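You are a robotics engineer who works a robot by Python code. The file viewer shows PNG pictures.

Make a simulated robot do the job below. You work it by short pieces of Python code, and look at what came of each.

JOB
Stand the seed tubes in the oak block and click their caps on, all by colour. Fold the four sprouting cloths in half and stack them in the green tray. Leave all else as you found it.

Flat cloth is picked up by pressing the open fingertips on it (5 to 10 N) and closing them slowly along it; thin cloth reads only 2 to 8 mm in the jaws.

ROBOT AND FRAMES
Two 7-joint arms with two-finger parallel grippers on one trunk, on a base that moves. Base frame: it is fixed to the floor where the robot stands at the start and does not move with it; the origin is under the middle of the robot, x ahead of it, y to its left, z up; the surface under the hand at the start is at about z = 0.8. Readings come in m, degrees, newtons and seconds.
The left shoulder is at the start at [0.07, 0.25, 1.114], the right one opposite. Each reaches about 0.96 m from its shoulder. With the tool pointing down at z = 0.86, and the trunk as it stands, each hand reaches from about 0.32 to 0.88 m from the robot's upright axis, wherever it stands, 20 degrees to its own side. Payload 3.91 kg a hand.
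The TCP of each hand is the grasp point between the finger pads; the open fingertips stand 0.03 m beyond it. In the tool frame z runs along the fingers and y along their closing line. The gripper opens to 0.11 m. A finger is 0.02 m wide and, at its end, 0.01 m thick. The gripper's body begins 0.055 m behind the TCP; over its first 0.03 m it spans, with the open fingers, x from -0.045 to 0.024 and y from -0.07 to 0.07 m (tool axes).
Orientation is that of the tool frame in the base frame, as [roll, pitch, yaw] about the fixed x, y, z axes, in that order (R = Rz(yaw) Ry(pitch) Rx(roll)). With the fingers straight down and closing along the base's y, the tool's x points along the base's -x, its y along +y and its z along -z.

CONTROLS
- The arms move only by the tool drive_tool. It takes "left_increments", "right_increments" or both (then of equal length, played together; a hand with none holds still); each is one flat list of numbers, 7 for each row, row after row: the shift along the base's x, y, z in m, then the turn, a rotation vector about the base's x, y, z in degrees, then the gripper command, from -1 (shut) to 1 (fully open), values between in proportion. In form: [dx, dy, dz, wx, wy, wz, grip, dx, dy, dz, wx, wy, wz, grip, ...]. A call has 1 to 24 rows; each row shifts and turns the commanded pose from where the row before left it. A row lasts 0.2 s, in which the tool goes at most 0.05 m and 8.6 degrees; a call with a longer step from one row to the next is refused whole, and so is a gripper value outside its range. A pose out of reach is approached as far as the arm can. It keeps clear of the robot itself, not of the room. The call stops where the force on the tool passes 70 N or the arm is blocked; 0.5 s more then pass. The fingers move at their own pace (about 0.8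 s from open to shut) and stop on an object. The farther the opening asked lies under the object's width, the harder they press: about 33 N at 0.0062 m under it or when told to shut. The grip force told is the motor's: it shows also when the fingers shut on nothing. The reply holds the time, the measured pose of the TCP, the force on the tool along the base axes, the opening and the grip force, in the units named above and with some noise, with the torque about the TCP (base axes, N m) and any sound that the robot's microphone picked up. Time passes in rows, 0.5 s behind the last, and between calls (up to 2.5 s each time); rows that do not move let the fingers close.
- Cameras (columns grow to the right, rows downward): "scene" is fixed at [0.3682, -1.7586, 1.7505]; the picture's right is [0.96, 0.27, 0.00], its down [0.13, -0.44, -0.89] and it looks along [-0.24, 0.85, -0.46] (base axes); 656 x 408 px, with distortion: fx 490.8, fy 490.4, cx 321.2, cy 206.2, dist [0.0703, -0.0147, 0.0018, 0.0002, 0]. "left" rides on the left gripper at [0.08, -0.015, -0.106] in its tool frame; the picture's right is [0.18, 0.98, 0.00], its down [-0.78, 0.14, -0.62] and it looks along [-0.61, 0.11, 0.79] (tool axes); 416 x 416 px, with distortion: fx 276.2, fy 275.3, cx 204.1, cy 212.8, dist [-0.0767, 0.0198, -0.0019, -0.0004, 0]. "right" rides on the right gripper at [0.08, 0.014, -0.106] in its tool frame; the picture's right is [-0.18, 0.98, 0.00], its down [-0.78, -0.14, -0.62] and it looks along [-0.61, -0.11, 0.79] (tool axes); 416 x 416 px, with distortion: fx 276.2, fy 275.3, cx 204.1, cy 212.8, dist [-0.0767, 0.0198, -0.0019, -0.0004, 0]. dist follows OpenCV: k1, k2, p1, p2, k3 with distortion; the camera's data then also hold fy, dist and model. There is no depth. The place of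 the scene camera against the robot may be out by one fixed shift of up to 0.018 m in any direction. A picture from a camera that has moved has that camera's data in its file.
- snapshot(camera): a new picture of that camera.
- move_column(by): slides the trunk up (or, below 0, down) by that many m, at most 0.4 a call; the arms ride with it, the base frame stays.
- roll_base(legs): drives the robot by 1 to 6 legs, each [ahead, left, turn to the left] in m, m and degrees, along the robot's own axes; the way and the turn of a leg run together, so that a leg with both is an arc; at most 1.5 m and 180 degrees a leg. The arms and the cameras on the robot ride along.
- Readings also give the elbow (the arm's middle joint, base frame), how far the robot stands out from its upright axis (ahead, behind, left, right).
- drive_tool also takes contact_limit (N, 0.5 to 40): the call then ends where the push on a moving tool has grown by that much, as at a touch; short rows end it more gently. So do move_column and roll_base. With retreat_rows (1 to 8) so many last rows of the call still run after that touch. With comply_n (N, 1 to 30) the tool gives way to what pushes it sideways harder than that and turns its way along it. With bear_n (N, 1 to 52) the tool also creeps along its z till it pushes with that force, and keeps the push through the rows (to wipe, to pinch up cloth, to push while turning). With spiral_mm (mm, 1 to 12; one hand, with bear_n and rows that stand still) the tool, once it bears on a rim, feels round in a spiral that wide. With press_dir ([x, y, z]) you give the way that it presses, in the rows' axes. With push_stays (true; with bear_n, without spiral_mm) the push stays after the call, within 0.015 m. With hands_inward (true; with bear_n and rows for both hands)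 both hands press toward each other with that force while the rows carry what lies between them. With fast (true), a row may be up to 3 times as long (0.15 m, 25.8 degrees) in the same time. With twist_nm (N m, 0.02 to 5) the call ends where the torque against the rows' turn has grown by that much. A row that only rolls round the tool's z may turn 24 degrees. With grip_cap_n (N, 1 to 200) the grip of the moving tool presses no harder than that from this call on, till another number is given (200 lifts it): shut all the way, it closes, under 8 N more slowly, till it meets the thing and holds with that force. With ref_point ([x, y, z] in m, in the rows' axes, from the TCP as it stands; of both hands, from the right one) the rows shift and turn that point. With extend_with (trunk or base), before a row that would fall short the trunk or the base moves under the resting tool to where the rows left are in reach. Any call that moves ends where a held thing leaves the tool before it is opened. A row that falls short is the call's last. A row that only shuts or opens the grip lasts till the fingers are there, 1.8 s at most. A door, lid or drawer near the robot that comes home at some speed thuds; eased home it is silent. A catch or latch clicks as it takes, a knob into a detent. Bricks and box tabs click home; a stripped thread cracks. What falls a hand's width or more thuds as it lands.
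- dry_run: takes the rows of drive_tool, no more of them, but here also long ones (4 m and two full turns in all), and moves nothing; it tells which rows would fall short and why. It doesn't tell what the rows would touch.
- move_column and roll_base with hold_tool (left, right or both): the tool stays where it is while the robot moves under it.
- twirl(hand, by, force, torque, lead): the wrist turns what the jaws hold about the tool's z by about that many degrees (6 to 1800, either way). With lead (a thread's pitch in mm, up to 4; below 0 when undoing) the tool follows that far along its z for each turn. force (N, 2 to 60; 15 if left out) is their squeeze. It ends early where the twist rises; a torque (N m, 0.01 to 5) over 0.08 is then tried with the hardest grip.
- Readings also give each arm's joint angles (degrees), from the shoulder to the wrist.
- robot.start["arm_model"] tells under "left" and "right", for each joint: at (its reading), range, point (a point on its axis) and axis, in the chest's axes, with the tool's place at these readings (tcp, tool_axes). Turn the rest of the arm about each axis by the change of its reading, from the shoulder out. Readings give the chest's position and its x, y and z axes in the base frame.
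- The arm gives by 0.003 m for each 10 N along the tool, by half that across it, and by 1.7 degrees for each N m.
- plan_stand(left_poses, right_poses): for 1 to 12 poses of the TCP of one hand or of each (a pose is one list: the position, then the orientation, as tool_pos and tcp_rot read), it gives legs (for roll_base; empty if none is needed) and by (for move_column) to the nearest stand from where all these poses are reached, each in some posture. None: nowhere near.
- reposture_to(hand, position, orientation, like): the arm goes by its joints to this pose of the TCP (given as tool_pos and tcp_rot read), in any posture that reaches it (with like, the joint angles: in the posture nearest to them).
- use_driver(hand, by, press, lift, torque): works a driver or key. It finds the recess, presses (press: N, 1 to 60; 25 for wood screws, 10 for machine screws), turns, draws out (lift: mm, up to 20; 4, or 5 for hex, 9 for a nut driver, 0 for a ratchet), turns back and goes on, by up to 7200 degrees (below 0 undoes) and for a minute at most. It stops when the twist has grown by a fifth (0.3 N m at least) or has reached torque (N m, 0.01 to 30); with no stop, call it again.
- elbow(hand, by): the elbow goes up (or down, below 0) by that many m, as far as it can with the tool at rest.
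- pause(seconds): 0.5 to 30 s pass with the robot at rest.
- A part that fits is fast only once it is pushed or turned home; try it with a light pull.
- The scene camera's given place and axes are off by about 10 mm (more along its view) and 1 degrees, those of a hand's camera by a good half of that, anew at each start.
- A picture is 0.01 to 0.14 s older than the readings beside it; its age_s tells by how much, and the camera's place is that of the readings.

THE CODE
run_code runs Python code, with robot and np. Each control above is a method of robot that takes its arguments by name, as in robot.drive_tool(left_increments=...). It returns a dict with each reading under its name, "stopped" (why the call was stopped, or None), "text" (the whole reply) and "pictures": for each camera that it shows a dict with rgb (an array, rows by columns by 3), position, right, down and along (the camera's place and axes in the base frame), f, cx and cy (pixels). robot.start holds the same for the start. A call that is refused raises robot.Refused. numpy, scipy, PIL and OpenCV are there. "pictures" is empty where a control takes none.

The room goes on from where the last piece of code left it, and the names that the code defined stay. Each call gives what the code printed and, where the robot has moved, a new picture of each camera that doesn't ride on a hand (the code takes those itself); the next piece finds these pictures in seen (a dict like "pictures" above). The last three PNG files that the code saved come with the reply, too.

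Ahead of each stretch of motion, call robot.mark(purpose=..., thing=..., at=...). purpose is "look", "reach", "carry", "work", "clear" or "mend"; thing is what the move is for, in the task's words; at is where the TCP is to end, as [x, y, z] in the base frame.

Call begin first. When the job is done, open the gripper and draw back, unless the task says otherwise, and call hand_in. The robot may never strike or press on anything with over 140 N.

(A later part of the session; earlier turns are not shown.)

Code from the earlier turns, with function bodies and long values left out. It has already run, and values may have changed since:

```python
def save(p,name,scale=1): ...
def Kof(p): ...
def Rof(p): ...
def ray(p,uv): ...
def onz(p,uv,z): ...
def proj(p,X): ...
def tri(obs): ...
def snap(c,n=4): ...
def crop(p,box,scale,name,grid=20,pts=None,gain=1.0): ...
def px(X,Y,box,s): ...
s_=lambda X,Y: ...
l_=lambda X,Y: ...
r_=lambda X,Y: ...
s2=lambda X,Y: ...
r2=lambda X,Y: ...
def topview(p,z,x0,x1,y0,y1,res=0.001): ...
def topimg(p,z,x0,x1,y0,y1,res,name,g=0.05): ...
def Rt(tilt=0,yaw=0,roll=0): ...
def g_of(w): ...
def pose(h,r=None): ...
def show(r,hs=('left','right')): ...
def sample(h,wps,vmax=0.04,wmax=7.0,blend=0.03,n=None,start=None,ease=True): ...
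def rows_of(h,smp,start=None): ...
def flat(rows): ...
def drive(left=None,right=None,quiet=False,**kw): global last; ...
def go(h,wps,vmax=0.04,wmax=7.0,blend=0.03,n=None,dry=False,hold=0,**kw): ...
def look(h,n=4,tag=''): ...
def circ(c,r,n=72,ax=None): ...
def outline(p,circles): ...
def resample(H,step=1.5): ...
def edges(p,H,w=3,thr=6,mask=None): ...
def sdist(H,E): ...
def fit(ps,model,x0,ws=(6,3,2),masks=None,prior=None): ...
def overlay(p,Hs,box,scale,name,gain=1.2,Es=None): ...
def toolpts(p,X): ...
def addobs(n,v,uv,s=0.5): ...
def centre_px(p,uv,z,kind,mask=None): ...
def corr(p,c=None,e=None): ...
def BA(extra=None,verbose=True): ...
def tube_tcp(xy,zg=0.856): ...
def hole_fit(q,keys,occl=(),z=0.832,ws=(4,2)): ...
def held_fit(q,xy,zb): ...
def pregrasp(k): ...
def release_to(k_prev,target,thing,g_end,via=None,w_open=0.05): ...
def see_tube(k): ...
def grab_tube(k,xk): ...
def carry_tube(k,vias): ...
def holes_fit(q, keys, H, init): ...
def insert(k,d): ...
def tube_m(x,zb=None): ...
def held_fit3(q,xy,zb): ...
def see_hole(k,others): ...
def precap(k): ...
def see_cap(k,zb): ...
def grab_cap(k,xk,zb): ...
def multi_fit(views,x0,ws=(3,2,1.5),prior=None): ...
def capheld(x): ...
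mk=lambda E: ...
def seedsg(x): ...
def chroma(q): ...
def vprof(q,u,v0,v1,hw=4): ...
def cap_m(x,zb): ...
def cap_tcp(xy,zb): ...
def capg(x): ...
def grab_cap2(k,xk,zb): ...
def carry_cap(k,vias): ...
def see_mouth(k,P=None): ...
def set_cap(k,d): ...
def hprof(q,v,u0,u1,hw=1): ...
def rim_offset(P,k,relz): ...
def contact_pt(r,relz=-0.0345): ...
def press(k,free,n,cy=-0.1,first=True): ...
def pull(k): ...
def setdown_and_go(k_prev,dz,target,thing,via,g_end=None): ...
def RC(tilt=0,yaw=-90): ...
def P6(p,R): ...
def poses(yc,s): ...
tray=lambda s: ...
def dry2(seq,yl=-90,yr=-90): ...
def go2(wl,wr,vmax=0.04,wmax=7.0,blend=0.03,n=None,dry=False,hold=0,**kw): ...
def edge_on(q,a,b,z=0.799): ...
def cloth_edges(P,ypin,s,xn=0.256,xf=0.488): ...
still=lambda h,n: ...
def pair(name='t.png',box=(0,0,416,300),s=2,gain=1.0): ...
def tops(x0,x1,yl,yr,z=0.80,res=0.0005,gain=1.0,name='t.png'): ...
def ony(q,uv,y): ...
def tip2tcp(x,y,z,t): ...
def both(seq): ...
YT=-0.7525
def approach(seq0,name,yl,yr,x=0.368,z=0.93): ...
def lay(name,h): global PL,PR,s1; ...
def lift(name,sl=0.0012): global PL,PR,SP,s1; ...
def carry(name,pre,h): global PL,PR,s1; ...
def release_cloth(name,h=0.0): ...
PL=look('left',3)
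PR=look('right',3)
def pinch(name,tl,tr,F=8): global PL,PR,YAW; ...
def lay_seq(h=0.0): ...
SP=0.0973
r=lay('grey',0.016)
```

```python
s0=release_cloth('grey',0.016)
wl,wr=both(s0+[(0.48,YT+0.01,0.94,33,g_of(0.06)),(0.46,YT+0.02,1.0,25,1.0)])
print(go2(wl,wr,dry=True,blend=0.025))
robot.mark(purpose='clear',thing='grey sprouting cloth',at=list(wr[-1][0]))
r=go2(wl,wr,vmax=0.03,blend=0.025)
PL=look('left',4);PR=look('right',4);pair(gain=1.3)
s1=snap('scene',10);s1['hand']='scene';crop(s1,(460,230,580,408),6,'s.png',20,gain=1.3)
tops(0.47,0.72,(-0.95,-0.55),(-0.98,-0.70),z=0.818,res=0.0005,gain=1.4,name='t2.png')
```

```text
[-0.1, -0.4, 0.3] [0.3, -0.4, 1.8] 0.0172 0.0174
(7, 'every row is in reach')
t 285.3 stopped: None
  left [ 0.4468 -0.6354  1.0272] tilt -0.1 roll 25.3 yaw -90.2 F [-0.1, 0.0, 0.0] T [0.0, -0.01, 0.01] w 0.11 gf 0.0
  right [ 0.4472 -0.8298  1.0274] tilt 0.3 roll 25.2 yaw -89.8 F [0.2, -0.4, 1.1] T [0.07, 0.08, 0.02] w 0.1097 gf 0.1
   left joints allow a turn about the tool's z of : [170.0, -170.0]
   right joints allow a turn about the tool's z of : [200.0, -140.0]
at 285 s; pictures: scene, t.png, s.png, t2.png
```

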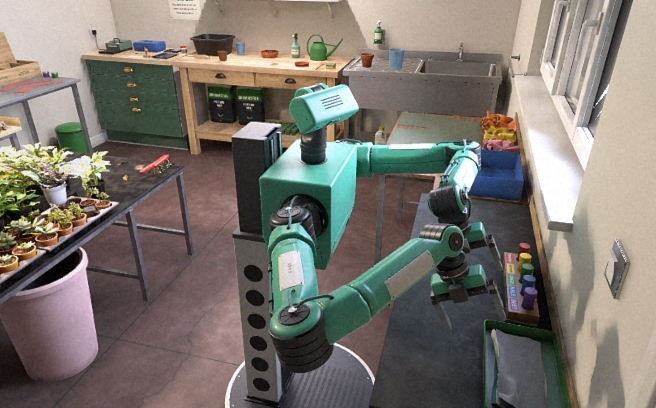

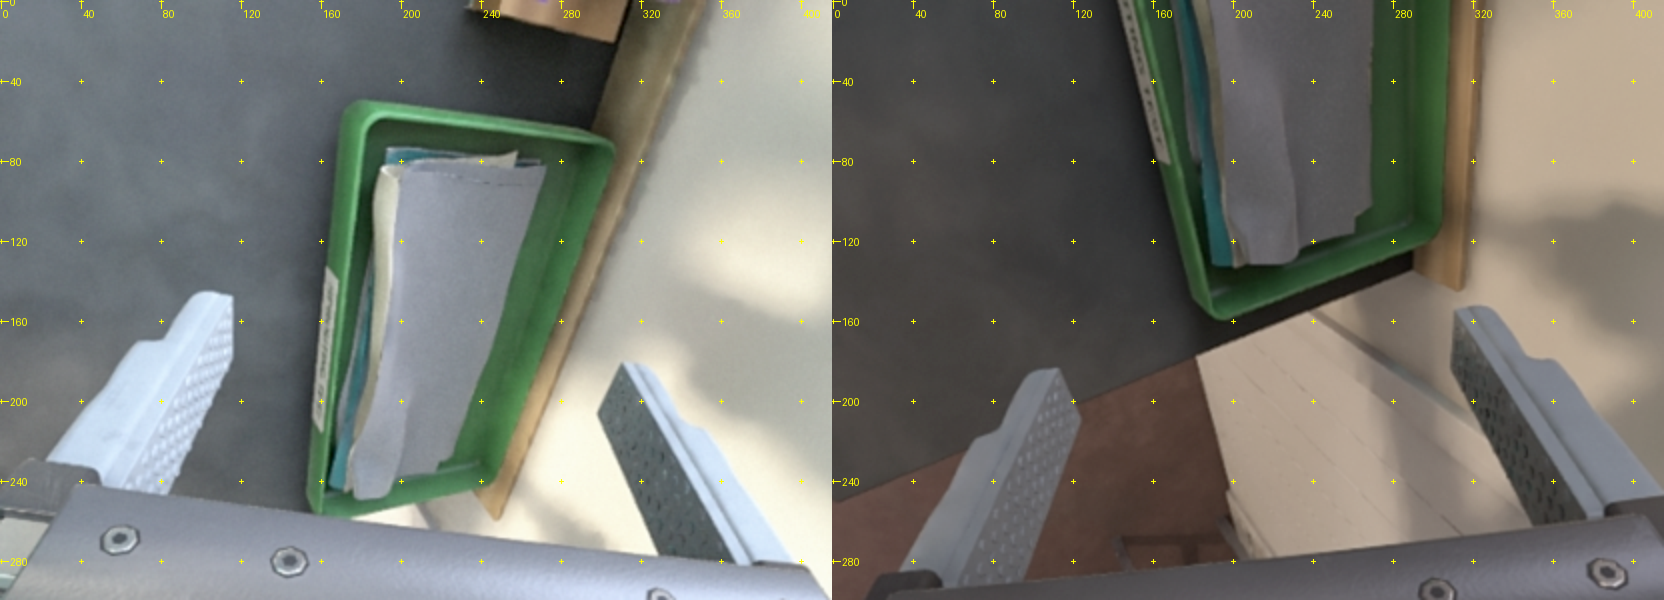

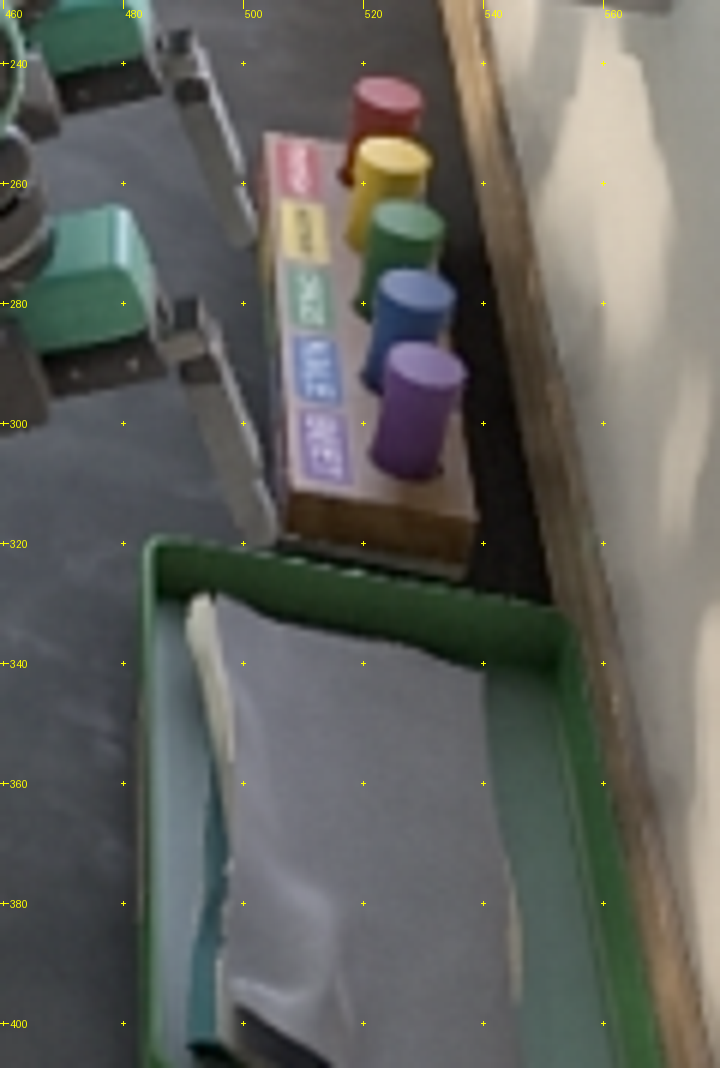

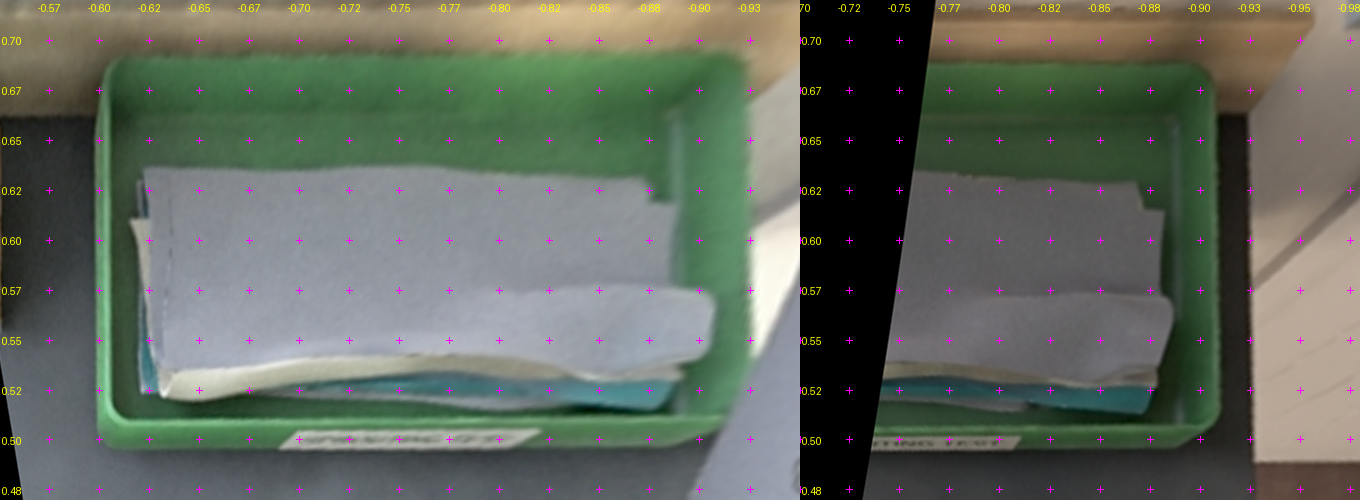

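```python
PL=look('left',10);PR=look('right',10);s1=snap('scene',14);s1['hand']='scene'
a=crop(PR,(160,40,310,165),6,'r.png',10,gain=1.6);b=crop(PL,(145,55,305,265),5,'l.png',10,gain=1.0)
crop(s1,(480,365,555,408),14,'s.png',10,gain=1.7)
```

```text
at 285 s; pictures: r.png, l.png, s.png
```

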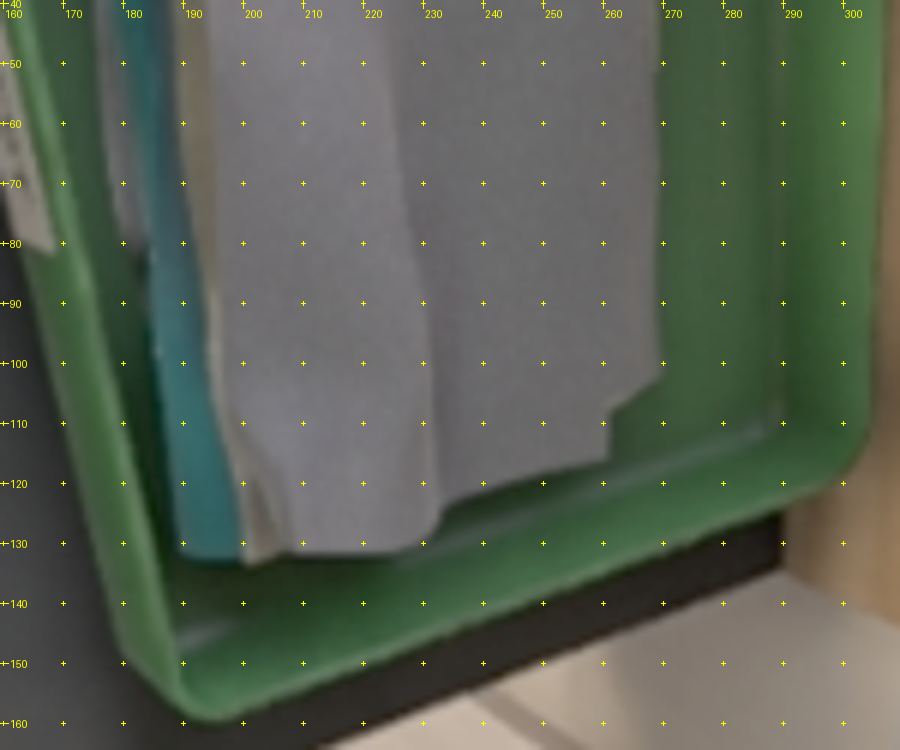

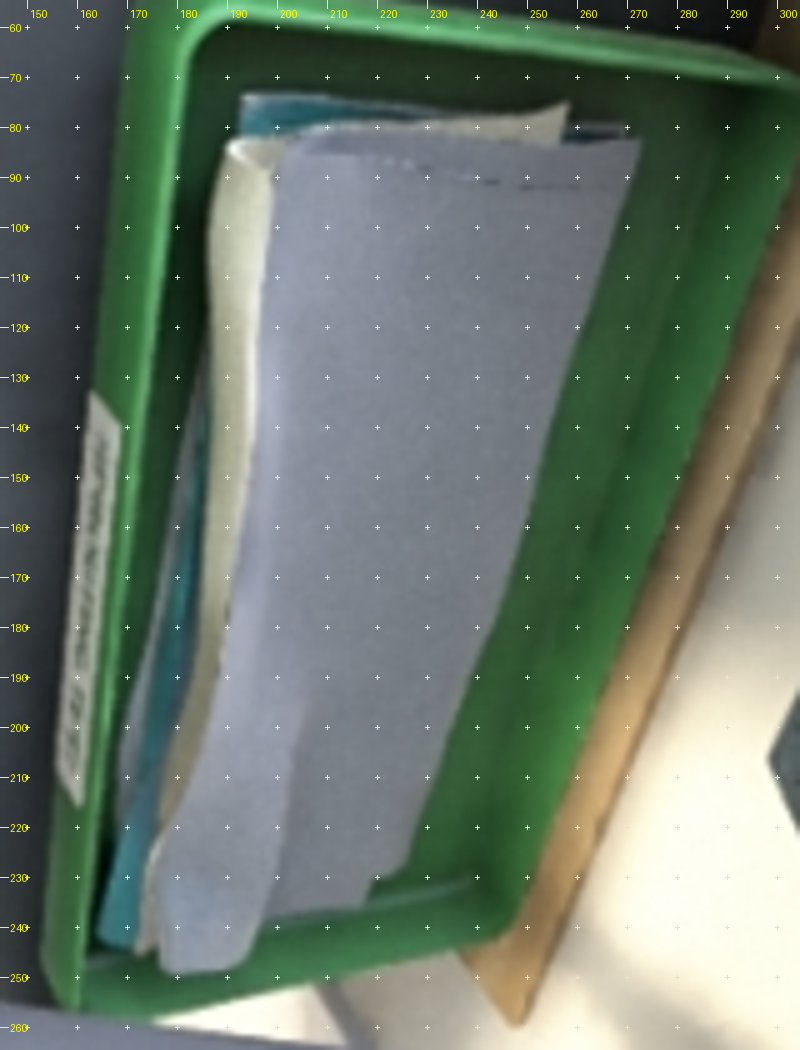

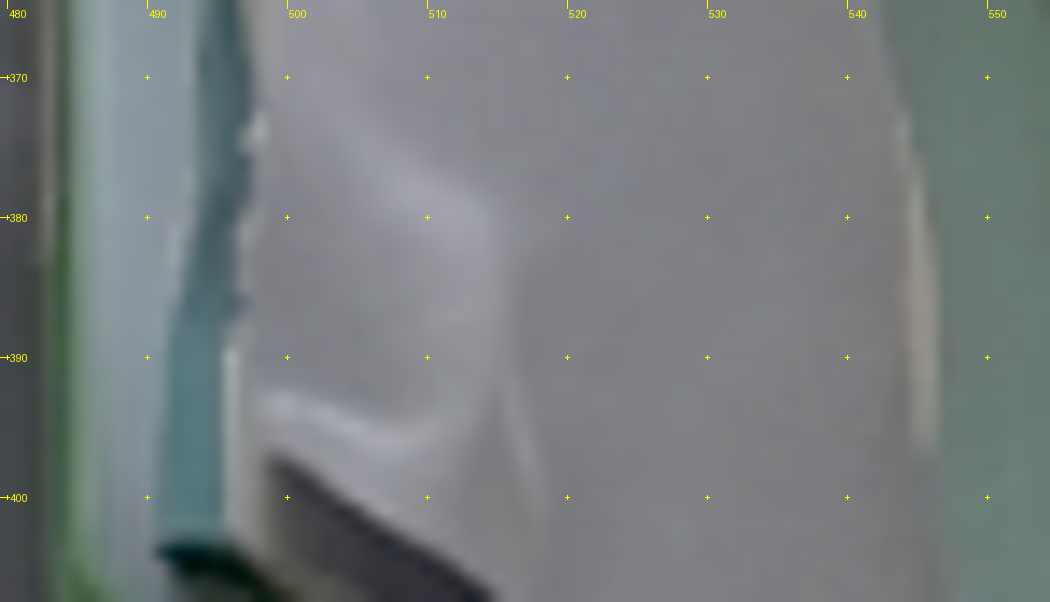

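```python
ql,qr,qs=corr(PL),corr(PR),corr(s1)
print('grey fold corner',tri([(ql,(177.5,248.5)),(qr,(208,131.3)),(qs,(498.5,396.5))]))
print('grey puff far',tri([(ql,(193,247)),(qr,(229,130.5))]))
print('teal fold corner',tri([(ql,(164.5,243)),(qr,(189.5,132)),(qs,(490.7,403.5))]))
print('cream fold corner',tri([(ql,(172,245.5)),(qr,(200.5,133.5))]))
print('grey top corner R',tri([(ql,(217.5,235.3)),(qr,(260.5,116))]),'bottom corner R',tri([(ql,(226,226.5)),(qr,(269.3,102.7))]))
print('grey left fold',tri([(ql,(202,82)),(qs,(495.5,328.3))]),'left far',tri([(ql,(272.5,82.5)),(qs,(540.5,341.3))]))
```

```text
grey fold corner (array([ 0.5298, -0.8725,  0.8387]), [array([-0.7, -1.6]), array([1.4, 2.1]), array([ 0. , -0.6])])
grey puff far (array([ 0.5551, -0.8752,  0.843 ]), [array([-1.,  0.]), array([ 1.3, -0.5])])
teal fold corner (array([ 0.5155, -0.8765,  0.8167]), [array([-0.9, -2.2]), array([2.3, 2.9]), array([-0.2, -0.8])])
cream fold corner (array([ 0.5213, -0.8703,  0.8356]), [array([-0.7,  0.1]), array([ 1. , -0.4])])
grey top corner R (array([ 0.6116, -0.879 ,  0.8247]), [array([-0.8, -0.1]), array([ 1.1, -0.3])]) bottom corner R (array([ 0.6308, -0.8686,  0.8173]), [array([-0.6, -0.1]), array([ 0.9, -0.2])])
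grey left fold (array([ 0.5313, -0.6263,  0.8271]), [array([-0.1, -0. ]), array([ 0., -0.])]) left far (array([ 0.6449, -0.6232,  0.8091]), [array([ 1.2, -0.1]), array([-0.5,  0.3])])
at 285 s; pictures: none, as the robot has not moved
```

Request:
hand_in()

```text
Handed in.
```

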